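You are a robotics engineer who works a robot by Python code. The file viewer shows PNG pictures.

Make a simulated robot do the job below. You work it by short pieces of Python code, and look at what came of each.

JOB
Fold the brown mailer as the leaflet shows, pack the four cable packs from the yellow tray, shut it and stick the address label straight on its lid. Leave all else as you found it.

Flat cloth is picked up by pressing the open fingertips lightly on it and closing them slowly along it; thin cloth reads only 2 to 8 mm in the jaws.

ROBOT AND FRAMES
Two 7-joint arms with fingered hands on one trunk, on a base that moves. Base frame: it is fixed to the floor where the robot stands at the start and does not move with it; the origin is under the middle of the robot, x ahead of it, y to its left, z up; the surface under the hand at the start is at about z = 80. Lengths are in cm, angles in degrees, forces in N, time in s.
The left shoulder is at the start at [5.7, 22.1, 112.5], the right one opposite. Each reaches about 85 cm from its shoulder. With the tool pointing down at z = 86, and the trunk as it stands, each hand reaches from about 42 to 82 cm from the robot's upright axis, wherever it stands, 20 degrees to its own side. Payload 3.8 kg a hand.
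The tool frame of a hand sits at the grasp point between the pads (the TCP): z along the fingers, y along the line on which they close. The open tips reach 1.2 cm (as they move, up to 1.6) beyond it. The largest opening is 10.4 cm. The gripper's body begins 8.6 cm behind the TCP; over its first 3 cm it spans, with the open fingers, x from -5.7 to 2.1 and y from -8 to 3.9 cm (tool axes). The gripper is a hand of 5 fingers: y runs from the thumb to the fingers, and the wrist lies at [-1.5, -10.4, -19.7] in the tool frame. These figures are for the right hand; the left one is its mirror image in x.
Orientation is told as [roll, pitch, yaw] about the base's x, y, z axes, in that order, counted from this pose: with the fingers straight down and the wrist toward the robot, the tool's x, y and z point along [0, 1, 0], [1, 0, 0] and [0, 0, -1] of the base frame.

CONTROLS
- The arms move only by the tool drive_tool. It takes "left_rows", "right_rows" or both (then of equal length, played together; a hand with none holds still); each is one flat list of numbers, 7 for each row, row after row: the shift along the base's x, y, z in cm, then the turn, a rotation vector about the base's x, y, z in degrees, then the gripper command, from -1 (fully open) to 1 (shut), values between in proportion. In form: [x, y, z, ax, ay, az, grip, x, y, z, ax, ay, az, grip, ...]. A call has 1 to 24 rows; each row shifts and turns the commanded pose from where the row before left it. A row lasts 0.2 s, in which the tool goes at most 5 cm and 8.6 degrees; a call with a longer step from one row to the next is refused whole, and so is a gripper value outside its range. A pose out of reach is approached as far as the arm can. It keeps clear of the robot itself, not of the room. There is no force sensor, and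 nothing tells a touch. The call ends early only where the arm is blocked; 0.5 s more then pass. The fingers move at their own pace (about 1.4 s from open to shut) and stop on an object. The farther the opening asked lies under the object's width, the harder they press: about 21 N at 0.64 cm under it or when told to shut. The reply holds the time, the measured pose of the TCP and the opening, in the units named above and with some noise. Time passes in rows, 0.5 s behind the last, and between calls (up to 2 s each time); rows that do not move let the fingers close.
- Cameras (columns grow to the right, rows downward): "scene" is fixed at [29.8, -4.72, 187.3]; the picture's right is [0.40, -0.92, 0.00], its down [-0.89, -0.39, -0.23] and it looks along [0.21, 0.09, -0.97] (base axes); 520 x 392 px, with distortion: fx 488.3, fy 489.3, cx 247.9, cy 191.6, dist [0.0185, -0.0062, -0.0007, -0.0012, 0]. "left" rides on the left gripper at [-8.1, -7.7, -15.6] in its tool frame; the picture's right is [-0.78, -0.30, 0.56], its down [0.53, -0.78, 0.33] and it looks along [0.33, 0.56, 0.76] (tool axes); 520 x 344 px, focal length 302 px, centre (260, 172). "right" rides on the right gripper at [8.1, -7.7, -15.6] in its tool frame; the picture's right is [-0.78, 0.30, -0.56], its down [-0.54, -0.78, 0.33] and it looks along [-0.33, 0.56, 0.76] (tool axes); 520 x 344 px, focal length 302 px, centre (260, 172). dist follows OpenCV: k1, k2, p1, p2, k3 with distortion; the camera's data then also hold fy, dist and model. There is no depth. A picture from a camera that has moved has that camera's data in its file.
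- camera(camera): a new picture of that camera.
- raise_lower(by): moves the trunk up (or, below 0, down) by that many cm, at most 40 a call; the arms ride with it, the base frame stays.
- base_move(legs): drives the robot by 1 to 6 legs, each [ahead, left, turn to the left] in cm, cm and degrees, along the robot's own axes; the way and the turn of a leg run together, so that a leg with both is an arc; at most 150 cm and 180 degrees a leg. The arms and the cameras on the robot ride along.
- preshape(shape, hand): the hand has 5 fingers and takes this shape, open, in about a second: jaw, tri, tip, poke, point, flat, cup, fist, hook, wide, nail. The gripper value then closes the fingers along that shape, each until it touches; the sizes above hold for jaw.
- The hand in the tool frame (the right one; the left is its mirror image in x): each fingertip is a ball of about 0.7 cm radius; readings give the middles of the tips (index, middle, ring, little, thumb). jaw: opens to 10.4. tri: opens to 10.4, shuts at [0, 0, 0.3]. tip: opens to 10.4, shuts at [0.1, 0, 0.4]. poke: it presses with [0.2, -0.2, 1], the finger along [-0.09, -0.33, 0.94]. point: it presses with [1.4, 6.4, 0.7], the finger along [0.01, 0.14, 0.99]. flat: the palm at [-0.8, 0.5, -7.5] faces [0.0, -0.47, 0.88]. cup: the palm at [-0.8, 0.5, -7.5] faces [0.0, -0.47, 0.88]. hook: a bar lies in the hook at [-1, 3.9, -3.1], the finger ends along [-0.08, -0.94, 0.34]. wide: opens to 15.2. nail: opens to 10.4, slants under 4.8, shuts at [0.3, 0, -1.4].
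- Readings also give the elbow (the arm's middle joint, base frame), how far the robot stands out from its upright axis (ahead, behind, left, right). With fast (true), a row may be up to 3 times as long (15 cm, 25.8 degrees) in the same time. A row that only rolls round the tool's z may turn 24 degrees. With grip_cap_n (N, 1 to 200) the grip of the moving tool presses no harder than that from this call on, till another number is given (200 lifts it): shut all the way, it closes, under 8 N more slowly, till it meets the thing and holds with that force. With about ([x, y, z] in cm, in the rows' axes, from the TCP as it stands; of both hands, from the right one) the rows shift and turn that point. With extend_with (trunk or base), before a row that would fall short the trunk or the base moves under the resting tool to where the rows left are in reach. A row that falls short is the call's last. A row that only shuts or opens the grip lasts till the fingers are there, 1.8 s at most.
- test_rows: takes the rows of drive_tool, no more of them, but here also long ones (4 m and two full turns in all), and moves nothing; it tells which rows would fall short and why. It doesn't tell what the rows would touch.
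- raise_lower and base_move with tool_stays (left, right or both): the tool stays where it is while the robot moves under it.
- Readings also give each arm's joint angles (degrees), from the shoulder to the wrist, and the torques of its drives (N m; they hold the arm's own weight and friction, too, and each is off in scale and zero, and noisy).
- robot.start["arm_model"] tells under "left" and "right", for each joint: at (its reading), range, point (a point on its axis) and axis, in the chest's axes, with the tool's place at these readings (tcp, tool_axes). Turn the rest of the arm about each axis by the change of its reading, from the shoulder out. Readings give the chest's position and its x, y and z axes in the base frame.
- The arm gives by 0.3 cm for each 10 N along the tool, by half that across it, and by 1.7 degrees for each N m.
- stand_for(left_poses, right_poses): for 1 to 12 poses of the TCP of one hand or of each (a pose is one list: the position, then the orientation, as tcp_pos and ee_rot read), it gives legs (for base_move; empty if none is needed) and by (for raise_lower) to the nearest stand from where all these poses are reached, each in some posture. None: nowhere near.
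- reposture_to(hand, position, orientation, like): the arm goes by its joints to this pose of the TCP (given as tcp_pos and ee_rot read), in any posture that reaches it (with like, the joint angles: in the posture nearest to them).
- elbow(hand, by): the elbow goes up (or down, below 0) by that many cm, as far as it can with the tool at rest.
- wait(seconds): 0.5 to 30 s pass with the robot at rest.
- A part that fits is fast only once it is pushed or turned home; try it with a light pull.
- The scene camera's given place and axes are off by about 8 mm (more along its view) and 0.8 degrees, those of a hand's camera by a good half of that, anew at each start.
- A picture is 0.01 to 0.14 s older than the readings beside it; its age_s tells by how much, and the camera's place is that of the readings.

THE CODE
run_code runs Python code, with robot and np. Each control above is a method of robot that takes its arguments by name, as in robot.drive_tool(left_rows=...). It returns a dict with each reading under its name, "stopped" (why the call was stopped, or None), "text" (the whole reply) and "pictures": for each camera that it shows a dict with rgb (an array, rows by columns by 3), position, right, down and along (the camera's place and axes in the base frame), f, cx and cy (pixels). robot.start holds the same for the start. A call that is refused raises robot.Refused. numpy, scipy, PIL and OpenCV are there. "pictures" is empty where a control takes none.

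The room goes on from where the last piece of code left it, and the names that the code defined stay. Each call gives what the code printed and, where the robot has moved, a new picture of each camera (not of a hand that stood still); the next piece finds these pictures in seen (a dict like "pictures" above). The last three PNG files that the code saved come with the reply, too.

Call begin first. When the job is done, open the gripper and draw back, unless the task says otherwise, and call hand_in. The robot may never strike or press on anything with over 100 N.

Request:
begin()

```text
The code runs in /workdir/runs/start0.
time: 0.0
left_tcp_pos: [49.32, 24.17, 107.91]
left_ee_rot: [0.0, 0.0, 0.0]
left_finger_gap: 10.38
left_shape: jaw
left_fingertips: [[-0.54, 5.82, 0.27], [1.09, 5.92, 0.42], [2.79, 6.0, 0.01], [4.36, 5.71, -1.87], [0.0, -5.92, 0.18]]
left_joint angles: [64.2, 43.0, -17.4, 119.1, 51.7, -115.1, 35.3]
left_joint torques: [11.52, 3.17, 5.42, 1.37, -0.46, 0.86, -0.21]
left_elbow: [25.35, 41.49, 102.25]
right_tcp_pos: [46.83, -16.75, 105.61]
right_ee_rot: [0.0, 0.0, -0.1]
right_finger_gap: 10.37
right_shape: jaw
right_fingertips: [[0.6, 5.75, 0.23], [-1.07, 5.93, 0.44], [-2.88, 5.92, 0.03], [-4.34, 5.65, -2.0], [-0.03, -5.92, 0.27]]
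right_joint angles: [78.8, 50.9, -42.6, 126.3, 61.5, -106.0, 56.7]
right_joint torques: [12.81, 0.96, 7.04, 1.21, -0.43, 0.38, 0.16]
right_elbow: [25.31, -43.45, 107.67]
trunk travel left (down, up): [-20.5, 25.1]
robot x, y, heading: [0.46, -0.31, 0.0]
stands out: [57.0, 31.6, 49.3, 51.1]
chest position: [1.85, -0.07, 113.06]
chest axes: [[0.9862, 0.0, -0.1658], [0.0, 1.0, 0.0], [0.1658, 0.0, 0.9862]]
at 0 s; pictures: scene, right, left
```

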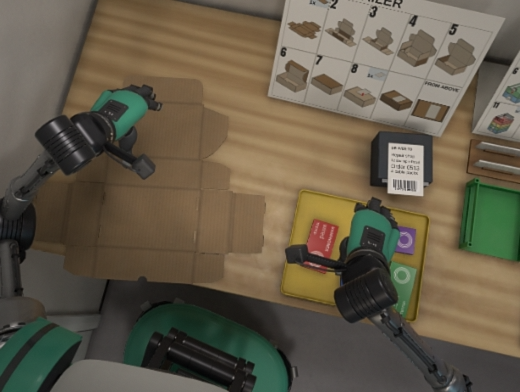

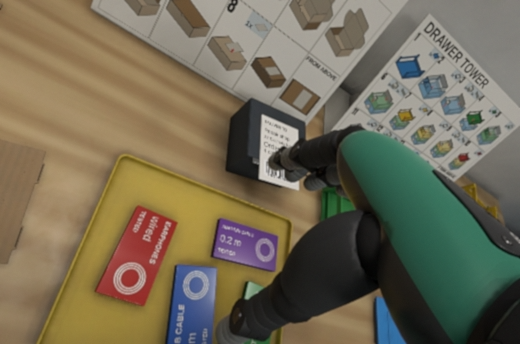

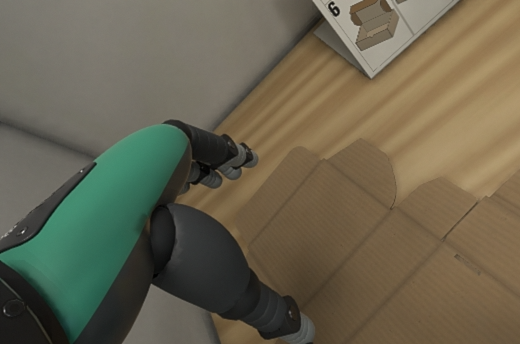

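```python
import time, cv2, json
from PIL import Image
print(robot.start.keys())
for k,v in robot.start.items():
    if k not in ('pictures','text'): print(k, v)
P=robot.start['pictures']
for k,p in P.items():
    print(k,{a:b for a,b in p.items() if a!='rgb'})
def up(rgb,name,box=None,s=3):
    im=Image.fromarray(np.asarray(rgb).astype(np.uint8))
    if box: im=im.crop(box)
    im=im.resize((int(im.width*s),int(im.height*s)),Image.LANCZOS)
    im.save(name)
up(P['scene']['rgb'],'a.png',None,3)
up(P['scene']['rgb'],'b.png',(260,0,520,145),6)
```

```text
dict_keys(['stopped', 'text', 'time', 'left_tcp_pos', 'left_ee_rot', 'left_finger_gap', 'left_shape', 'left_fingertips', 'left_joint angles', 'left_joint torques', 'left_elbow', 'right_tcp_pos', 'right_ee_rot', 'right_finger_gap', 'right_shape', 'right_fingertips', 'right_joint angles', 'right_joint torques', 'right_elbow', 'trunk travel left (down, up)', 'robot x, y, heading', 'stands out', 'chest position', 'chest axes', 'pictures', 'arm_model'])
stopped None
time 0.0
left_tcp_pos [49.32, 24.17, 107.91]
left_ee_rot [0.0, 0.0, 0.0]
left_finger_gap 10.38
left_shape jaw
left_fingertips [[-0.54, 5.82, 0.27], [1.09, 5.92, 0.42], [2.79, 6.0, 0.01], [4.36, 5.71, -1.87], [0.0, -5.92, 0.18]]
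left_joint angles [64.2, 43.0, -17.4, 119.1, 51.7, -115.1, 35.3]
left_joint torques [11.52, 3.17, 5.42, 1.37, -0.46, 0.86, -0.21]
left_elbow [25.35, 41.49, 102.25]
right_tcp_pos [46.83, -16.75, 105.61]
right_ee_rot [0.0, 0.0, -0.1]
right_finger_gap 10.37
right_shape jaw
right_fingertips [[0.6, 5.75, 0.23], [-1.07, 5.93, 0.44], [-2.88, 5.92, 0.03], [-4.34, 5.65, -2.0], [-0.03, -5.92, 0.27]]
right_joint angles [78.8, 50.9, -42.6, 126.3, 61.5, -106.0, 56.7]
right_joint torques [12.81, 0.96, 7.04, 1.21, -0.43, 0.38, 0.16]
right_elbow [25.31, -43.45, 107.67]
trunk travel left (down, up) [-20.5, 25.1]
robot x, y, heading [0.46, -0.31, 0.0]
stands out [57.0, 31.6, 49.3, 51.1]
chest position [1.85, -0.07, 113.06]
chest axes [[0.9862, 0.0, -0.1658], [0.0, 1.0, 0.0], [0.1658, 0.0, 0.9862]]
arm_model {'left': {'at': [64.25, 43.02, -17.36, 119.13, 51.71, -115.09, 35.27], 'range': [[-66.0, 170.0], [-23.0, 147.0], [-147.0, 147.0], [2.0, 144.0], [-164.0, 164.0], [-115.0, 115.0], [-172.0, 172.0]], 'point': [[3.97, 15.21, 0.02], [3.97, 22.11, 0.02], [9.74, 28.09, -2.76], [24.97, 41.39, -6.97], [29.64, 37.35, 2.02], [34.14, 25.69, 20.49], [38.13, 25.69, 16.71]], 'axis': [[0.0, -1.0, 0.0], [0.4342, 0.0, 0.9008], [-0.6586, -0.6823, 0.3175], [0.457, -0.6978, -0.5516], [-0.2016, 0.5227, -0.8283], [-0.3968, -0.8168, -0.4189], [-0.7256, -0.0005, 0.6882]], 'slides': [False, False, False, False, False, False, False], 'tcp': [47.7, 24.2, 2.76], 'tool_axes': [[-0.0007, 1.0, -0.0001], [0.9862, 0.0007, 0.1653], [0.1653, 0.0001, -0.9862]]}, 'right': {'at': [78.82, 50.91, -42.56, 126.3, 61.47, -106.01, 56.7], 'range': [[-66.0, 170.0], [-23.0, 147.0], [-147.0, 147.0], [2.0, 144.0], [-164.0, 164.0], [-115.0, 115.0], [-172.0, 172.0]], 'point': [[3.97, -15.21, 0.02], [3.97, -22.11, 0.02], [9.39, -28.91, -1.05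], [23.98, -43.52, -1.71], [28.32, -36.19, 5.1], [31.97, -18.28, 17.88], [35.96, -18.28, 14.09]], 'axis': [[0.0, -1.0, 0.0], [-0.1936, 0.0, -0.9811], [0.6186, -0.7762, -0.122], [-0.43, -0.4644, 0.7743], [0.1638, 0.8032, 0.5727], [0.5746, -0.5496, 0.6064], [0.7256, -0.0007, -0.6881]], 'slides': [False, False, False, False, False, False, False], 'tcp': [45.54, -16.79, 0.15], 'tool_axes': [[0.001, 1.0, 0.0001], [0.9862, -0.001, 0.1653], [0.1653, -0.0001, -0.9862]]}}
scene {'position': array([ 29.8 ,  -4.72, 187.3 ]), 'right': array([ 0.3987, -0.9171,  0.    ]), 'down': array([-0.8926, -0.3881, -0.2297]), 'along': array([ 0.2106,  0.0916, -0.9733]), 'f': 488.3, 'cx': 247.9, 'cy': 191.6, 'fy': 489.3, 'dist': array([ 0.0185, -0.0062, -0.0007, -0.0012,  0.    ]), 'model': 'radial', 'age_s': 0.067}
right {'position': array([ 39.01,  -8.56, 121.3 ]), 'right': array([ 0.2951, -0.7769,  0.5562]), 'down': array([-0.7775, -0.5336, -0.3328]), 'along': array([ 0.5553, -0.3342, -0.7615]), 'f': 301.6, 'cx': 260.0, 'cy': 172.0, 'age_s': 0.023}
left {'position': array([ 41.71,  16.15, 123.48]), 'right': array([-0.2965, -0.7762, -0.5565]), 'down': array([-0.7782,  0.5341, -0.3305]), 'along': array([ 0.5537,  0.335 , -0.7623]), 'f': 301.6, 'cx': 260.0, 'cy': 172.0, 'age_s': 0.028}
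at 0 s; pictures: a.png, b.png
```

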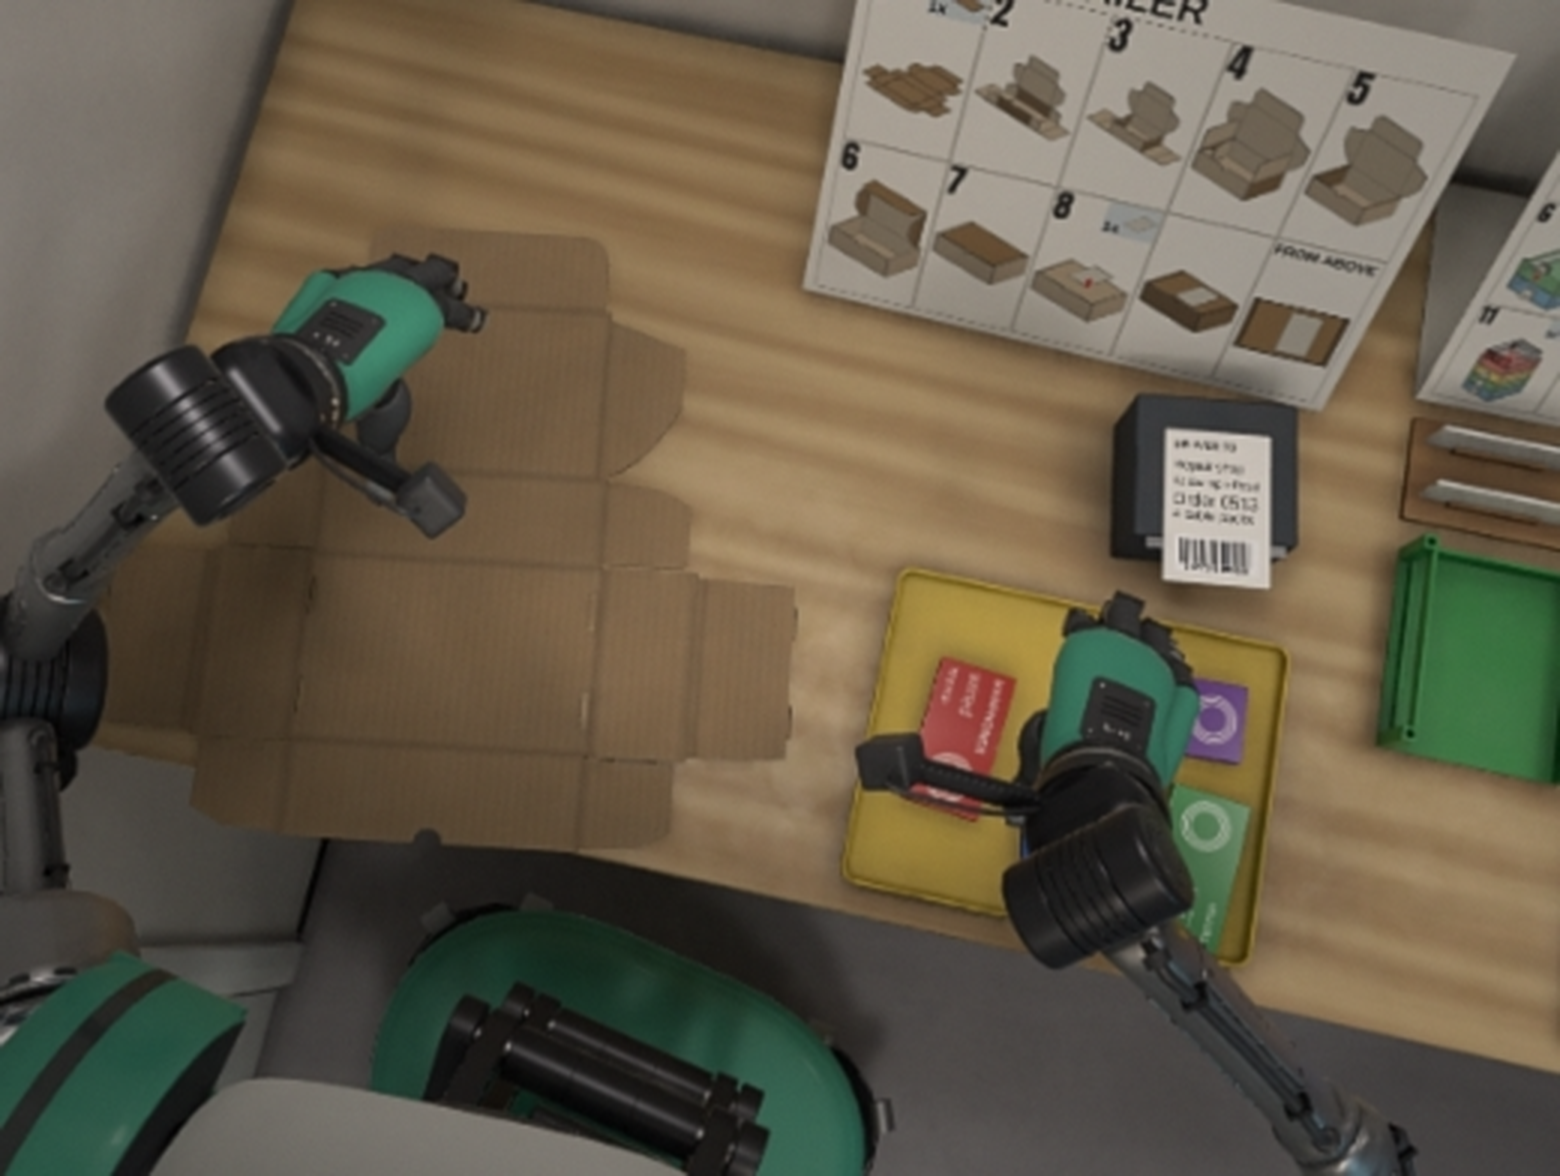

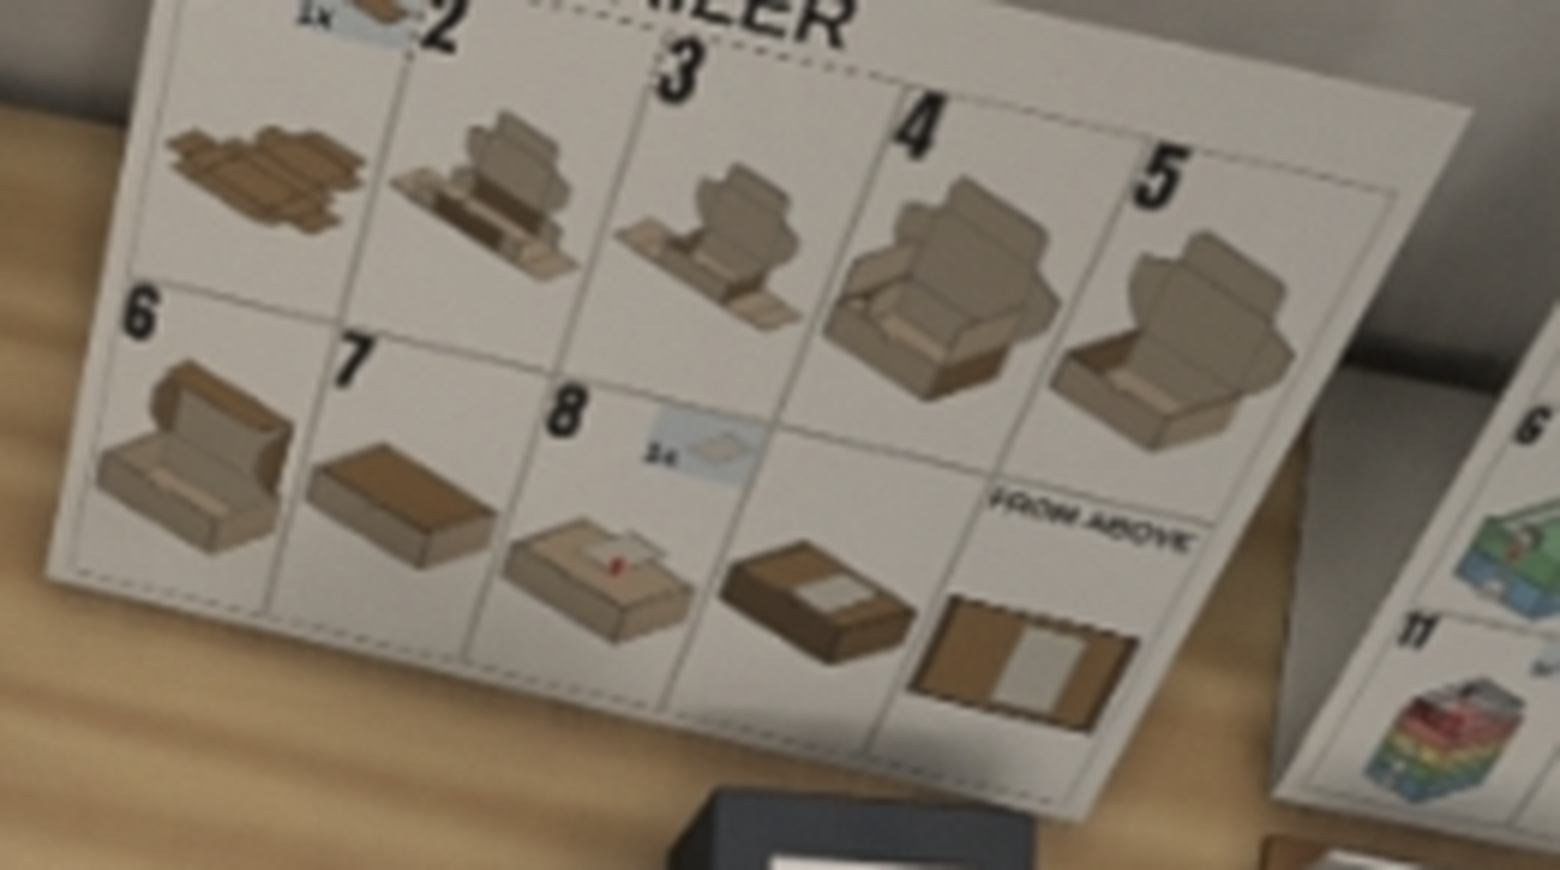

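```python
lib = r'''
import numpy as np, cv2, time
from PIL import Image, ImageDraw
from scipy.spatial.transform import Rotation as Rot, Slerp
np.set_printoptions(precision=2,suppress=True,linewidth=160)
R0=np.array([[0,1,0],[1,0,0],[0,0,-1.]]).T
def e2R(e): return Rot.from_euler('xyz',e,degrees=True).as_matrix()@R0
def R2e(R): return Rot.from_matrix(R@R0.T).as_euler('xyz',degrees=True)
def rv(axis,deg):
    a=np.array(axis,float); return Rot.from_rotvec(a/np.linalg.norm(a)*np.radians(deg)).as_matrix()
def unit(v): v=np.array(v,float); return v/np.linalg.norm(v)
def Kd(p):
    K=np.array([[p['f'],0,p['cx']],[0,p.get('fy',p['f']),p['cy']],[0,0,1.]])
    return K,np.array(p.get('dist',np.zeros(5)),float)
def camR(p): return np.array([p['right'],p['down'],p['along']],float)
def proj(p,X):
    X=np.atleast_2d(np.array(X,float)); K,d=Kd(p)
    Xc=(X-p['position'])@camR(p).T
    uv,_=cv2.projectPoints(Xc.reshape(-1,1,3),np.zeros(3),np.zeros(3),K,d)
    uv=uv.reshape(-1,2); uv[Xc[:,2]<0.5]=np.nan
    return uv
def ray(p,uv):
    K,d=Kd(p); n=cv2.undistortPoints(np.array(uv,float).reshape(-1,1,2),K,d).reshape(-1,2)
    v=np.c_[n,np.ones(len(n))]@camR(p); return v/np.linalg.norm(v,axis=1)[:,None]
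def onz(p,uv,z):
    r=ray(p,uv); t=(z-p['position'][2])/r[:,2]; return p['position']+r*t[:,None]
def tri(obs):
    A=np.zeros((3,3));b=np.zeros(3)
    for p,uv in obs:
        r=ray(p,uv)[0]; M=np.eye(3)-np.outer(r,r); A+=M; b+=M@p['position']
    X=np.linalg.solve(A,b)
    return X,[np.linalg.norm(proj(p,X)[0]-uv).round(1) for p,uv in obs]
def up(rgb,name,box=None,s=3,gain=1.0):
    if isinstance(rgb,dict): rgb=rgb['rgb']
    im=Image.fromarray(np.clip(np.asarray(rgb)*gain,0,255).astype(np.uint8))
    if box: im=im.crop(box)
    im=im.resize((int(im.width*s),int(im.height*s)),Image.LANCZOS)
    if name: im.save(name)
    return im
def ortho(p,name,xr,yr,z,s=20,grid=5,gain=1.0,Rm=None,o=None):
    # picture up = +x, right = -y  (of frame Rm,o)
    xs=np.arange(xr[1],xr[0],-1/s); ys=np.arange(yr[1],yr[0],-1/s)
    YY,XX=np.meshgrid(ys,xs); X=np.c_[XX.ravel(),YY.ravel(),np.full(XX.size,z)]
    if Rm is not None: X=X@Rm.T+o
    K,d=Kd(p); Xc=(X-p['position'])@camR(p).T
    x=Xc[:,0]/Xc[:,2]; y=Xc[:,1]/Xc[:,2]; r2=x*x+y*y
    f=1+d[0]*r2+d[1]*r2*r2
    u=K[0,0]*(x*f+2*d[2]*x*y+d[3]*(r2+2*x*x))+K[0,2]; v=K[1,1]*(y*f+d[2]*(r2+2*y*y)+2*d[3]*x*y)+K[1,2]
    u[Xc[:,2]<0.5]=-100
    im=cv2.remap(np.asarray(p['rgb']).astype(np.uint8),u.reshape(XX.shape).astype(np.float32),v.reshape(XX.shape).astype(np.float32),cv2.INTER_CUBIC)
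    im=np.ascontiguousarray(np.clip(im*float(gain),0,255).astype(np.uint8))
    if grid:
        ov=im.copy()
        for gx in np.arange(np.ceil(xr[0]/grid)*grid,xr[1],grid):
            r=int(round((xr[1]-gx)*s)); cv2.line(ov,(0,r),(im.shape[1],r),(0,255,255),1); cv2.putText(im,'%g'%gx,(2,r-2),0,0.45,(255,255,0),1);cv2.putText(ov,'%g'%gx,(2,r-2),0,0.45,(255,255,0),1)
        for gy in np.arange(np.ceil(yr[0]/grid)*grid,yr[1],grid):
            c=int(round((yr[1]-gy)*s)); cv2.line(ov,(c,0),(c,im.shape[0]),(0,255,255),1); cv2.putText(im,'%g'%gy,(c+2,12),0,0.45,(255,255,0),1);cv2.putText(ov,'%g'%gy,(c+2,12),0,0.45,(255,255,0),1)
        im=cv2.addWeighted(im,0.7,ov,0.3,0)
    if name: Image.fromarray(im).save(name)
    return im
'''
open('lib.py','w').write(lib); exec(lib)
lib2=r'''
S={}
GR={'left':-1,'right':-1}
def upd(r):
    for k,v in r.items():
        if k not in('pictures',): S[k]=v
    return r
def pose(h): return np.array(S[h+'_tcp_pos'],float), e2R(S[h+'_ee_rot'])
CMD={}
def sync(h=None):
    for hh in ([h] if h else ['left','right']): CMD[hh]=pose(hh)
def st(j=False):
    for h in('left','right'):
        print(h,S[h+'_tcp_pos'],S[h+'_ee_rot'],'gap',S[h+'_finger_gap'],S[h+'_shape'],'elb',S[h+'_elbow'])
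        if j: print('   q',S[h+'_joint angles'],'tq',S[h+'_joint torques'])
    print('t',S['time'],'stopped',S['stopped'],'base',S['robot x, y, heading'],'chest',S['chest position'])
def tips(h):
    p,R=pose(h); return np.array(S[h+'_fingertips'])@R.T+p
'''
open('lib2.py','w').write(lib2); exec(lib2)
upd(robot.start); sync()
ortho(P['scene'],'a.png',(15,95),(-45,65),80,s=13)
```

```text
at 0 s; pictures: a.png
```

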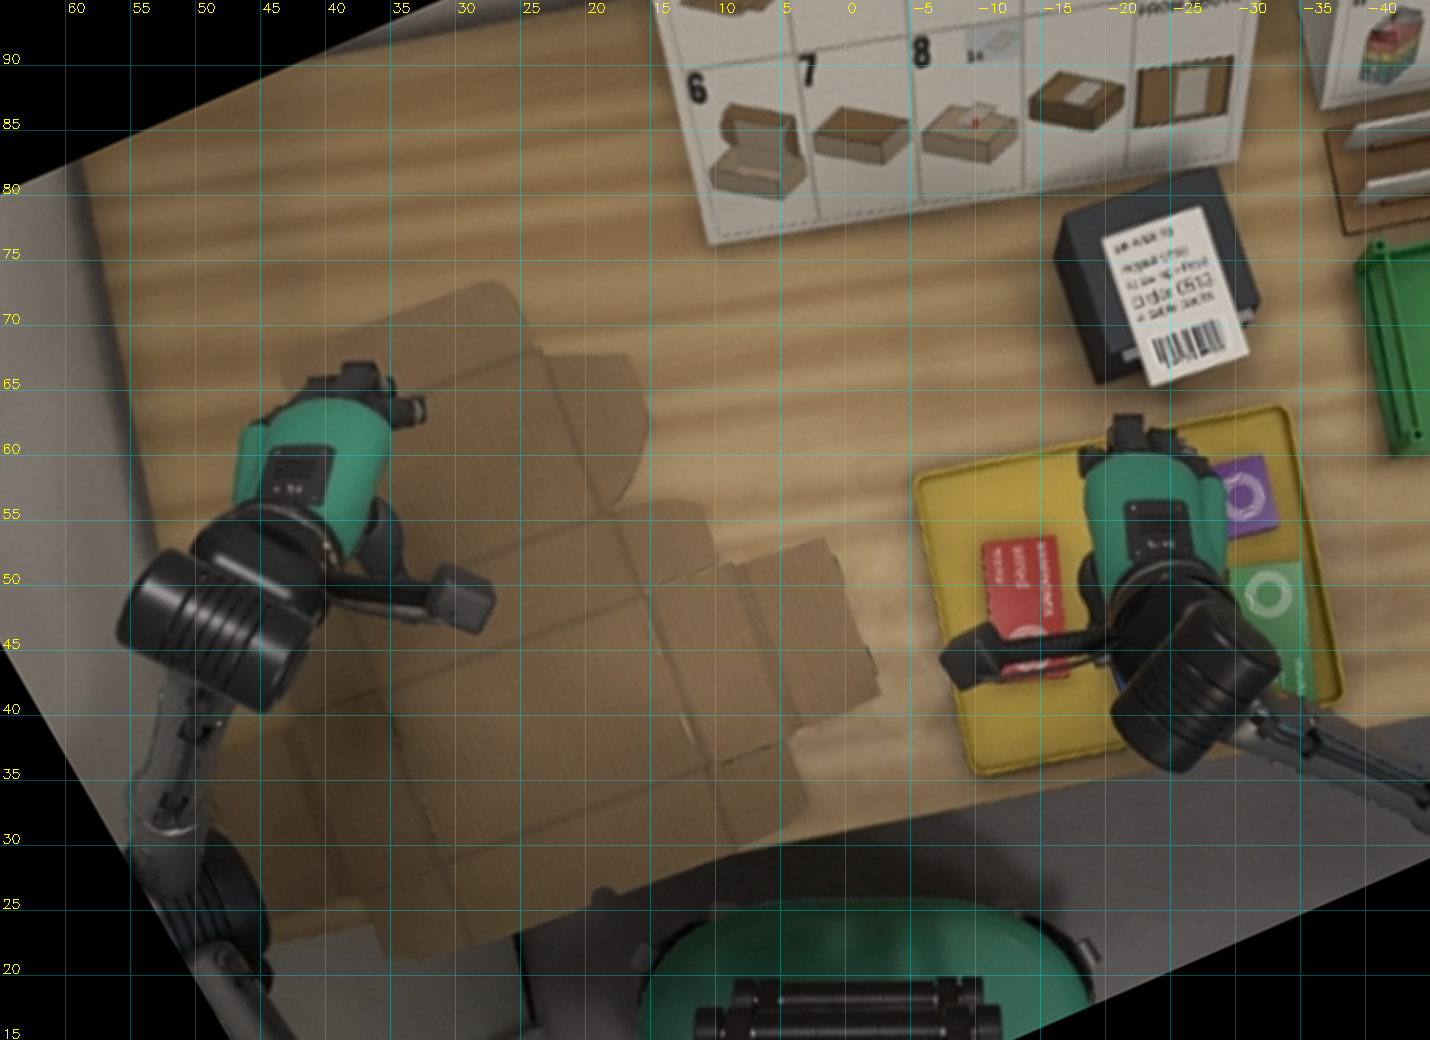

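```python
lib3=r'''
def plan(h,wps,v=4.0,w=7.5):
    """wps: list of (pos,R,grip[,n]); returns list of absolute poses"""
    p,R=CMD[h]; g=GR[h]; out=[]
    for wp in wps:
        p1=p if wp[0] is None else np.array(wp[0],float)
        R1=R if wp[1] is None else (np.array(wp[1]) if np.ndim(wp[1])==2 else e2R(wp[1]))
        g1=g if len(wp)<3 or wp[2] is None else wp[2]
        dr=Rot.from_matrix(R1@R.T).as_rotvec()
        n=max(1,int(np.ceil(np.linalg.norm(p1-p)/v-1e-6)),int(np.ceil(np.degrees(np.linalg.norm(dr))/w-1e-6)))
        if len(wp)>3: n=max(n,wp[3])
        for i in range(1,n+1):
            out.append((p+(p1-p)*i/n,Rot.from_rotvec(dr*i/n).as_matrix()@R,g1))
        p,R,g=p1,R1,g1
    return out
def torows(start,seq):
    p,R=start; rows=[]
    for p1,R1,g in seq:
        rows+=list(p1-p)+list(np.degrees(Rot.from_matrix(R1@R.T).as_rotvec()))+[g]
        p,R=p1,R1
    return [float(x) for x in rows]
LAST={}
def play(seqs,quiet=False,**kw):
    n=max(len(s) for s in seqs.values())
    for h in seqs: seqs[h]=seqs[h]+[seqs[h][-1]]*(n-len(seqs[h]))
    for i in range(0,n,24):
        a={h+'_rows':torows(CMD[h],s[i:i+24]) for h,s in seqs.items()}
        r=upd(robot.drive_tool(**a,**kw)); LAST['r']=r
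        for h,s in seqs.items():
            e=s[i:i+24][-1]; CMD[h]=(e[0],e[1]); GR[h]=e[2]
        if r['stopped']:
            print('STOPPED',r['stopped']); 
            for h in seqs: sync(h)
            break
    if not quiet:
        for h in seqs:
            p,R=pose(h); print(h,'at',p,S[h+'_ee_rot'],'err',p-CMD[h][0],np.degrees(Rot.from_matrix(R@CMD[h][1].T).as_rotvec()),'gap',S[h+'_finger_gap'])
    return r
def go(left=None,right=None,v=4.0,w=7.5,quiet=False,**kw):
    seqs={}
    for h,x in(('left',left),('right',right)):
        if x is None: continue
        if isinstance(x,tuple): x=[x]
        seqs[h]=plan(h,x,v,w)
    return play(seqs,quiet,**kw)
def test(left=None,right=None):
    a={}
    for h,x in(('left',left),('right',right)):
        if x is None: continue
        if isinstance(x,tuple): x=[x]
        a[h+'_rows']=torows(CMD[h],plan(h,x,1000,170))
    r=robot.test_rows(**a); print(r['text']); return r
PIC={}
def cam(c):
    r=robot.camera(camera=c); PIC[c]=r['pictures'][c]; return PIC[c]
'''
open('lib3.py','w').write(lib3); exec(lib3)
test(right=((56,-12,112),(0,-20,30)))
r=go(right=((56,-12,112),(0,-20,30)))
print(r['text'])
p=cam('right'); up(p,'a.png',s=3)
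```

```text
every row is in reach
right fingertips at the last pose, as now bent (base frame): [[60.4, -8.7, 113.8], [61.4, -10.1, 113.8], [62.1, -11.7, 114.1], [62.2, -13.4, 115.9], [51.2, -14.8, 109.9]]
right at [ 55.78 -12.16 112.26] [-0.2, -20.2, 30.1] err [-0.22 -0.16  0.26] [-0.06 -0.27  0.03] gap 10.37
time: 1.6
left_tcp_pos: [49.3, 24.16, 107.91]
left_ee_rot: [0.0, 0.1, 0.0]
left_finger_gap: 10.38
left_shape: jaw
left_fingertips: [[-0.54, 5.82, 0.27], [1.09, 5.92, 0.42], [2.79, 6.0, 0.01], [4.36, 5.71, -1.87], [0.0, -5.92, 0.18]]
left_joint angles: [64.3, 43.0, -17.4, 119.1, 51.7, -115.1, 35.3]
left_joint torques: [11.93, 2.59, 5.45, 1.55, -0.41, 0.76, -0.16]
left_elbow: [25.35, 41.49, 102.25]
right_tcp_pos: [55.78, -12.16, 112.26]
right_ee_rot: [-0.2, -20.2, 30.1]
right_finger_gap: 10.37
right_shape: jaw
right_fingertips: [[0.6, 5.75, 0.23], [-1.07, 5.93, 0.44], [-2.88, 5.92, 0.03], [-4.34, 5.65, -2.0], [-0.03, -5.92, 0.27]]
right_joint angles: [77.1, 46.7, -37.0, 113.2, 64.0, -76.5, 22.7]
right_joint torques: [14.1, 1.34, 7.76, 2.41, -0.24, 0.99, 0.21]
right_elbow: [26.61, -42.2, 106.42]
right joints allow a turn about the tool's z of: [160.0, -180.0]
trunk travel left (down, up): [-20.5, 25.1]
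robot x, y, heading: [0.46, -0.31, 0.0]
stands out: [63.1, 31.6, 49.3, 50.1]
chest position: [1.84, -0.07, 113.06]
chest axes: [[0.9862, 0.0, -0.1656], [0.0, 1.0, 0.0], [0.1656, 0.0, 0.9862]]
at 2 s; pictures: scene, right, a.png
```

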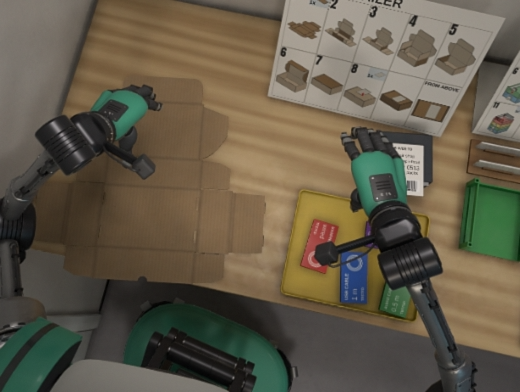

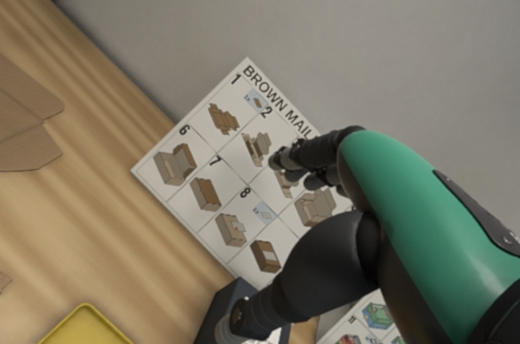

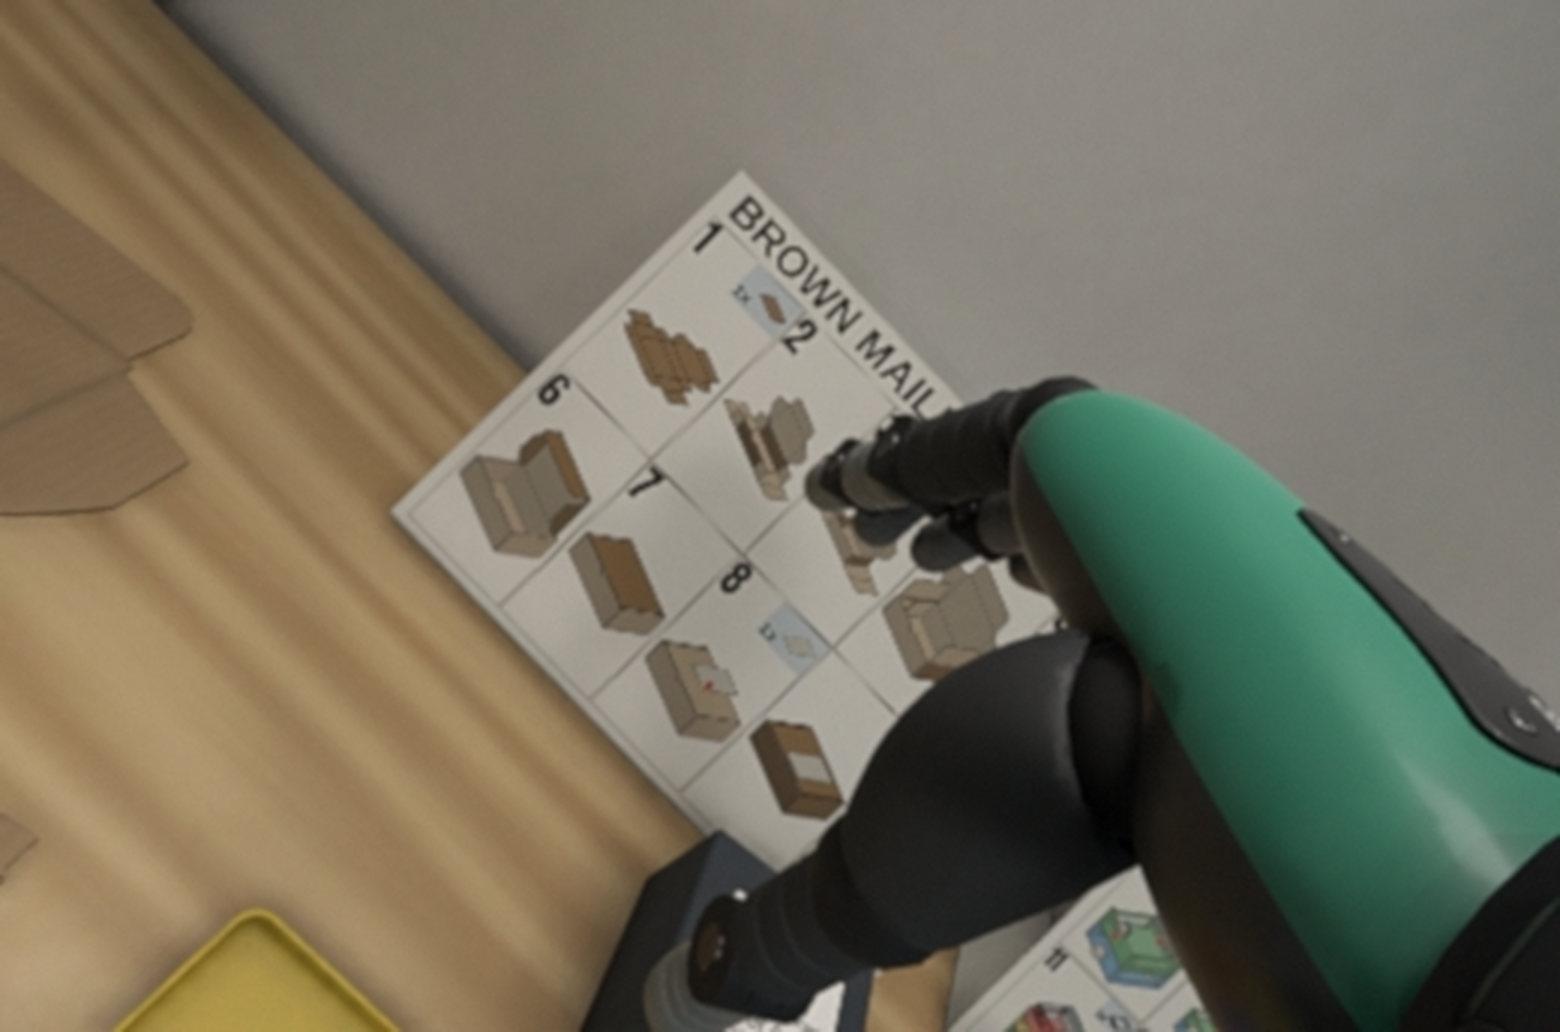

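```python
sc=P['scene']
print(tri([(sc,(803/3,290/3)),(p,(391/3,512/3))]))
BL=onz(sc,(803/3,290/3),80)[0]; BR=onz(sc,(1322/3,410/3),80)[0]
print(BL,BR)
print('num2',tri([(sc,(1002/3,12/3)),(p,(798/3,338/3))]))
print('num6',tri([(sc,(850/3,158/3)),(p,(553/3,388/3))]))
print('num8',tri([(sc,(1063/3,205/3)),(p,(737/3,578/3))]))
p1=p
r=go(right=((70,-24,112),(0,-10,20)))
p2=cam('right'); up(p2,'a.png',s=3)
```

```text
(array([76.11,  9.79, 80.6 ]), [np.float64(2.3), np.float64(3.2)])
[75.98 10.26 80.  ] [ 82.75 -30.36  80.  ]
num2 (array([ 89.43,   2.25, 102.7 ]), [np.float64(2.9), np.float64(3.2)])
num6 (array([81.93,  9.07, 91.75]), [np.float64(2.4), np.float64(3.0)])
num8 (array([84.25, -6.4 , 92.02]), [np.float64(2.9), np.float64(3.3)])
right at [ 69.85 -24.07 111.92] [0.2, -9.9, 20.4] err [-0.15 -0.07 -0.08] [0.15 0.16 0.43] gap 10.37
at 3 s; pictures: scene, right, a.png
```

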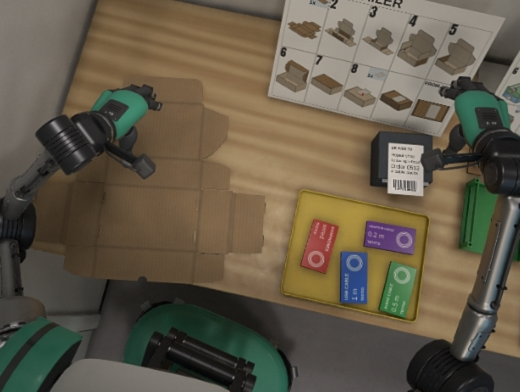

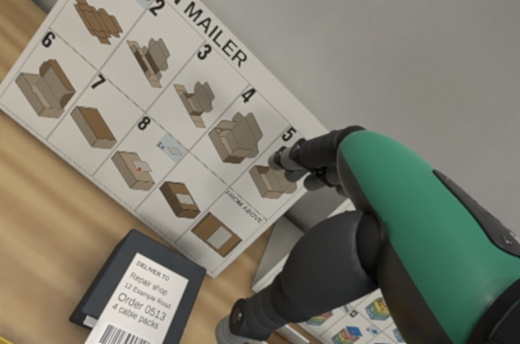

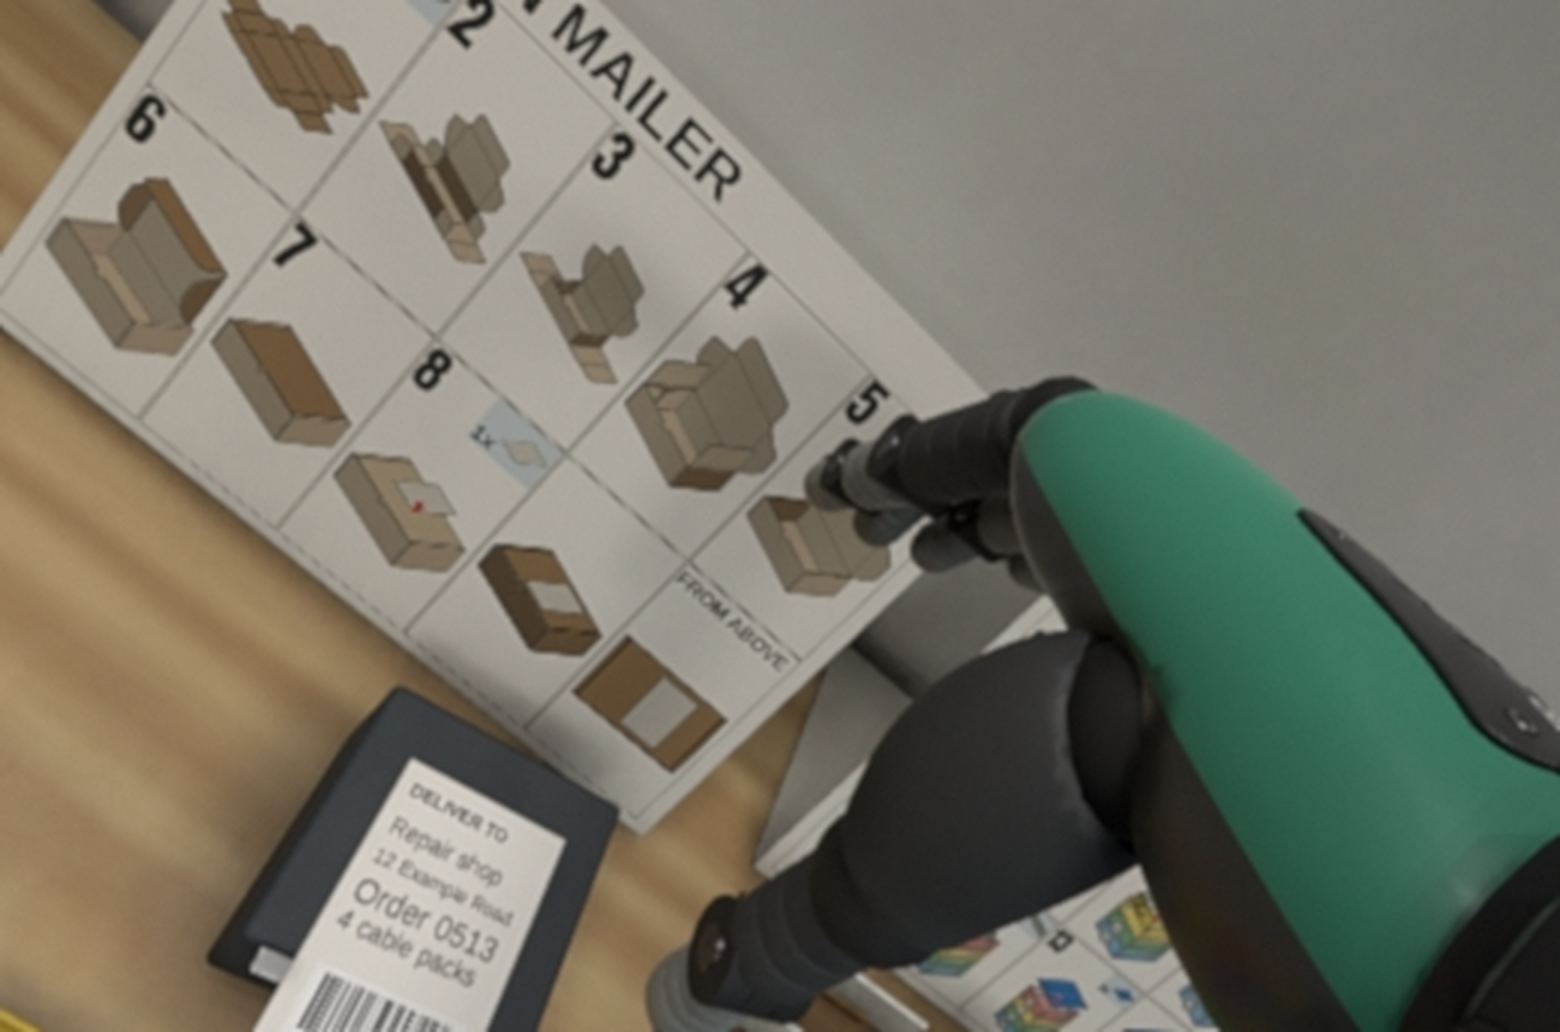

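```python
ey=unit(BL-BR); n6=np.array([81.93,9.07,91.75]); n2=np.array([89.43,2.25,102.7])
ex=n2-BL; ex=unit(ex-ey*(ex@ey)); ez=np.cross(ex,ey)
Rl=np.c_[ex,ey,ez]
ortho(p2,'a.png',(0,30),(-44,2),0,s=34,grid=0,Rm=Rl,o=BL,gain=1.3)
r=go(right=((52,-22,110),(0,0,20)))
test(left=((52,28,122),(0,0,-20)))
```

```text
right at [ 51.8  -22.13 109.98] [0.1, -0.3, 19.9] err [-0.2  -0.13 -0.02] [ 0.2  -0.25 -0.1 ] gap 10.37
every row is in reach
left fingertips at the last pose, as now bent (base frame): [[57.3, 25.5, 121.7], [57.9, 27.1, 121.6], [58.6, 28.6, 122.0], [58.8, 30.1, 123.9], [46.5, 30.0, 121.8]]
at 5 s; pictures: scene, right, a.png
```

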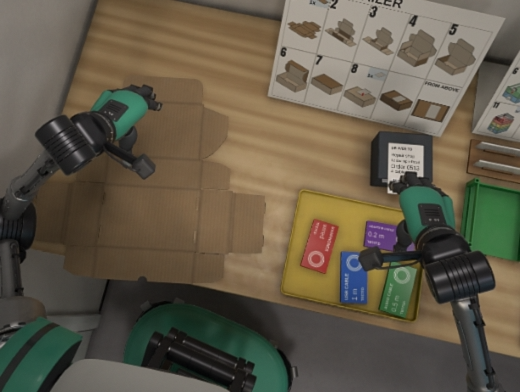

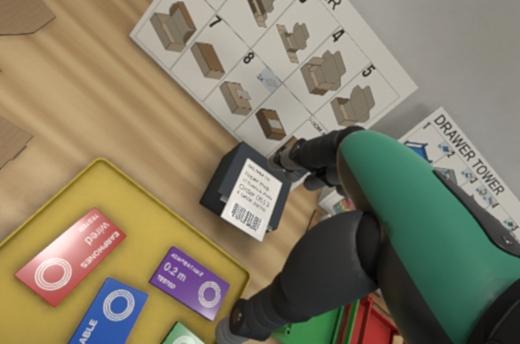

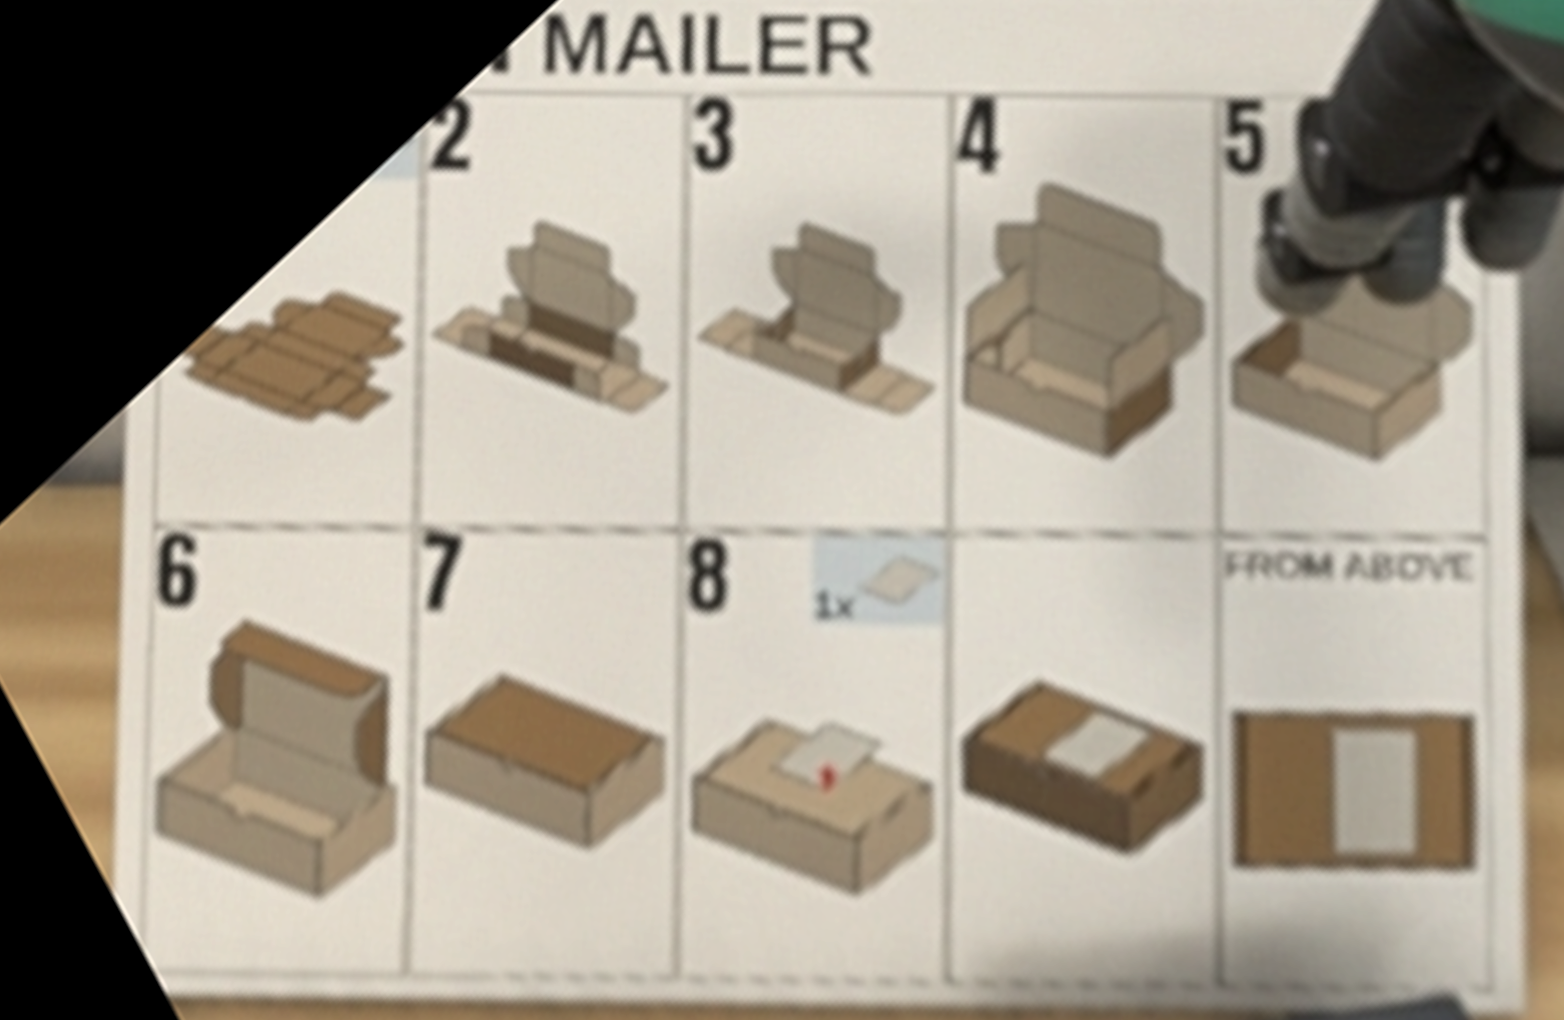

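```python
VIEWS=[]
def snap(c,tag=''):
    p=cam(c); p=dict(p); p['cam']=c; p['tag']=tag
    if c!='scene': p['tool']=pose(c)
    VIEWS.append(p); print('view',len(VIEWS)-1,c); return p
for k in ('scene','left','right'):
    q=dict(P[k]); q['cam']=k
    if k!='scene': q['tool']=(np.array(robot.start[k+'_tcp_pos']),e2R(robot.start[k+'_ee_rot']))
    VIEWS.append(q)
test(left=((45,12,112),(0,0,-10)))
test(left=((42,15,108),(0,15,0)))
test(left=((50,5,110),(0,10,0)))
test(right=((42,-5,108),(0,10,70)))
test(right=((45,0,108),(0,10,60)))
```

```text
every row is in reach
left fingertips at the last pose, as now bent (base frame): [[50.6, 10.4, 111.7], [51.0, 12.1, 111.6], [51.4, 13.8, 112.0], [51.4, 15.3, 113.9], [39.2, 13.1, 111.8]]
every row is in reach
left fingertips at the last pose, as now bent (base frame): [[47.5, 14.4, 106.2], [47.6, 16.1, 106.1], [47.8, 17.8, 106.5], [48.0, 19.3, 108.4], [36.3, 15.0, 109.4]]
every row is in reach
left fingertips at the last pose, as now bent (base frame): [[55.7, 4.4, 108.7], [55.8, 6.1, 108.6], [55.9, 7.8, 109.0], [56.0, 9.3, 110.9], [44.2, 5.0, 110.9]]
every row is in reach
right fingertips at the last pose, as now bent (base frame): [[43.3, 0.5, 106.8], [44.9, 0.0, 106.7], [46.5, -0.5, 107.1], [48.0, -0.9, 109.0], [39.9, -10.5, 109.0]]
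every row is in reach
right fingertips at the last pose, as now bent (base frame): [[47.2, 5.2, 106.8], [48.7, 4.4, 106.7], [50.2, 3.6, 107.1], [51.6, 3.0, 109.0], [42.0, -5.1, 109.0]]
at 5 s; pictures: scene
```

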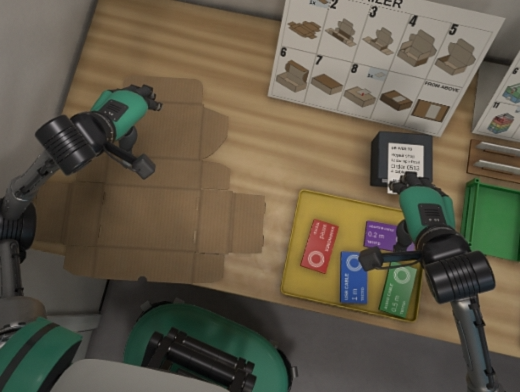

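```python
r=go(left=((46,12,110),(0,10,0)))
st()
a=snap('left'); s=snap('scene')
up(a,'a.png',s=3,gain=1.3); up(s,'b.png',(0,0,300,392),s=3,gain=1.3)
```

```text
left at [ 46.22  11.92 110.28] [0.4, 10.1, 0.3] err [ 0.22 -0.08  0.28] [0.39 0.1  0.23] gap 10.38
left [46.22, 11.92, 110.28] [0.4, 10.1, 0.3] gap 10.38 jaw elb [30.07, 38.41, 112.03]
right [51.82, -22.18, 109.99] [-0.1, 0.0, 20.3] gap 10.37 jaw elb [24.22, -44.82, 109.13]
t 6.0 stopped None base [0.46, -0.32, 0.0] chest [1.85, -0.08, 113.1]
view 3 left
view 4 scene
at 6 s; pictures: scene, left, a.png, b.png
```

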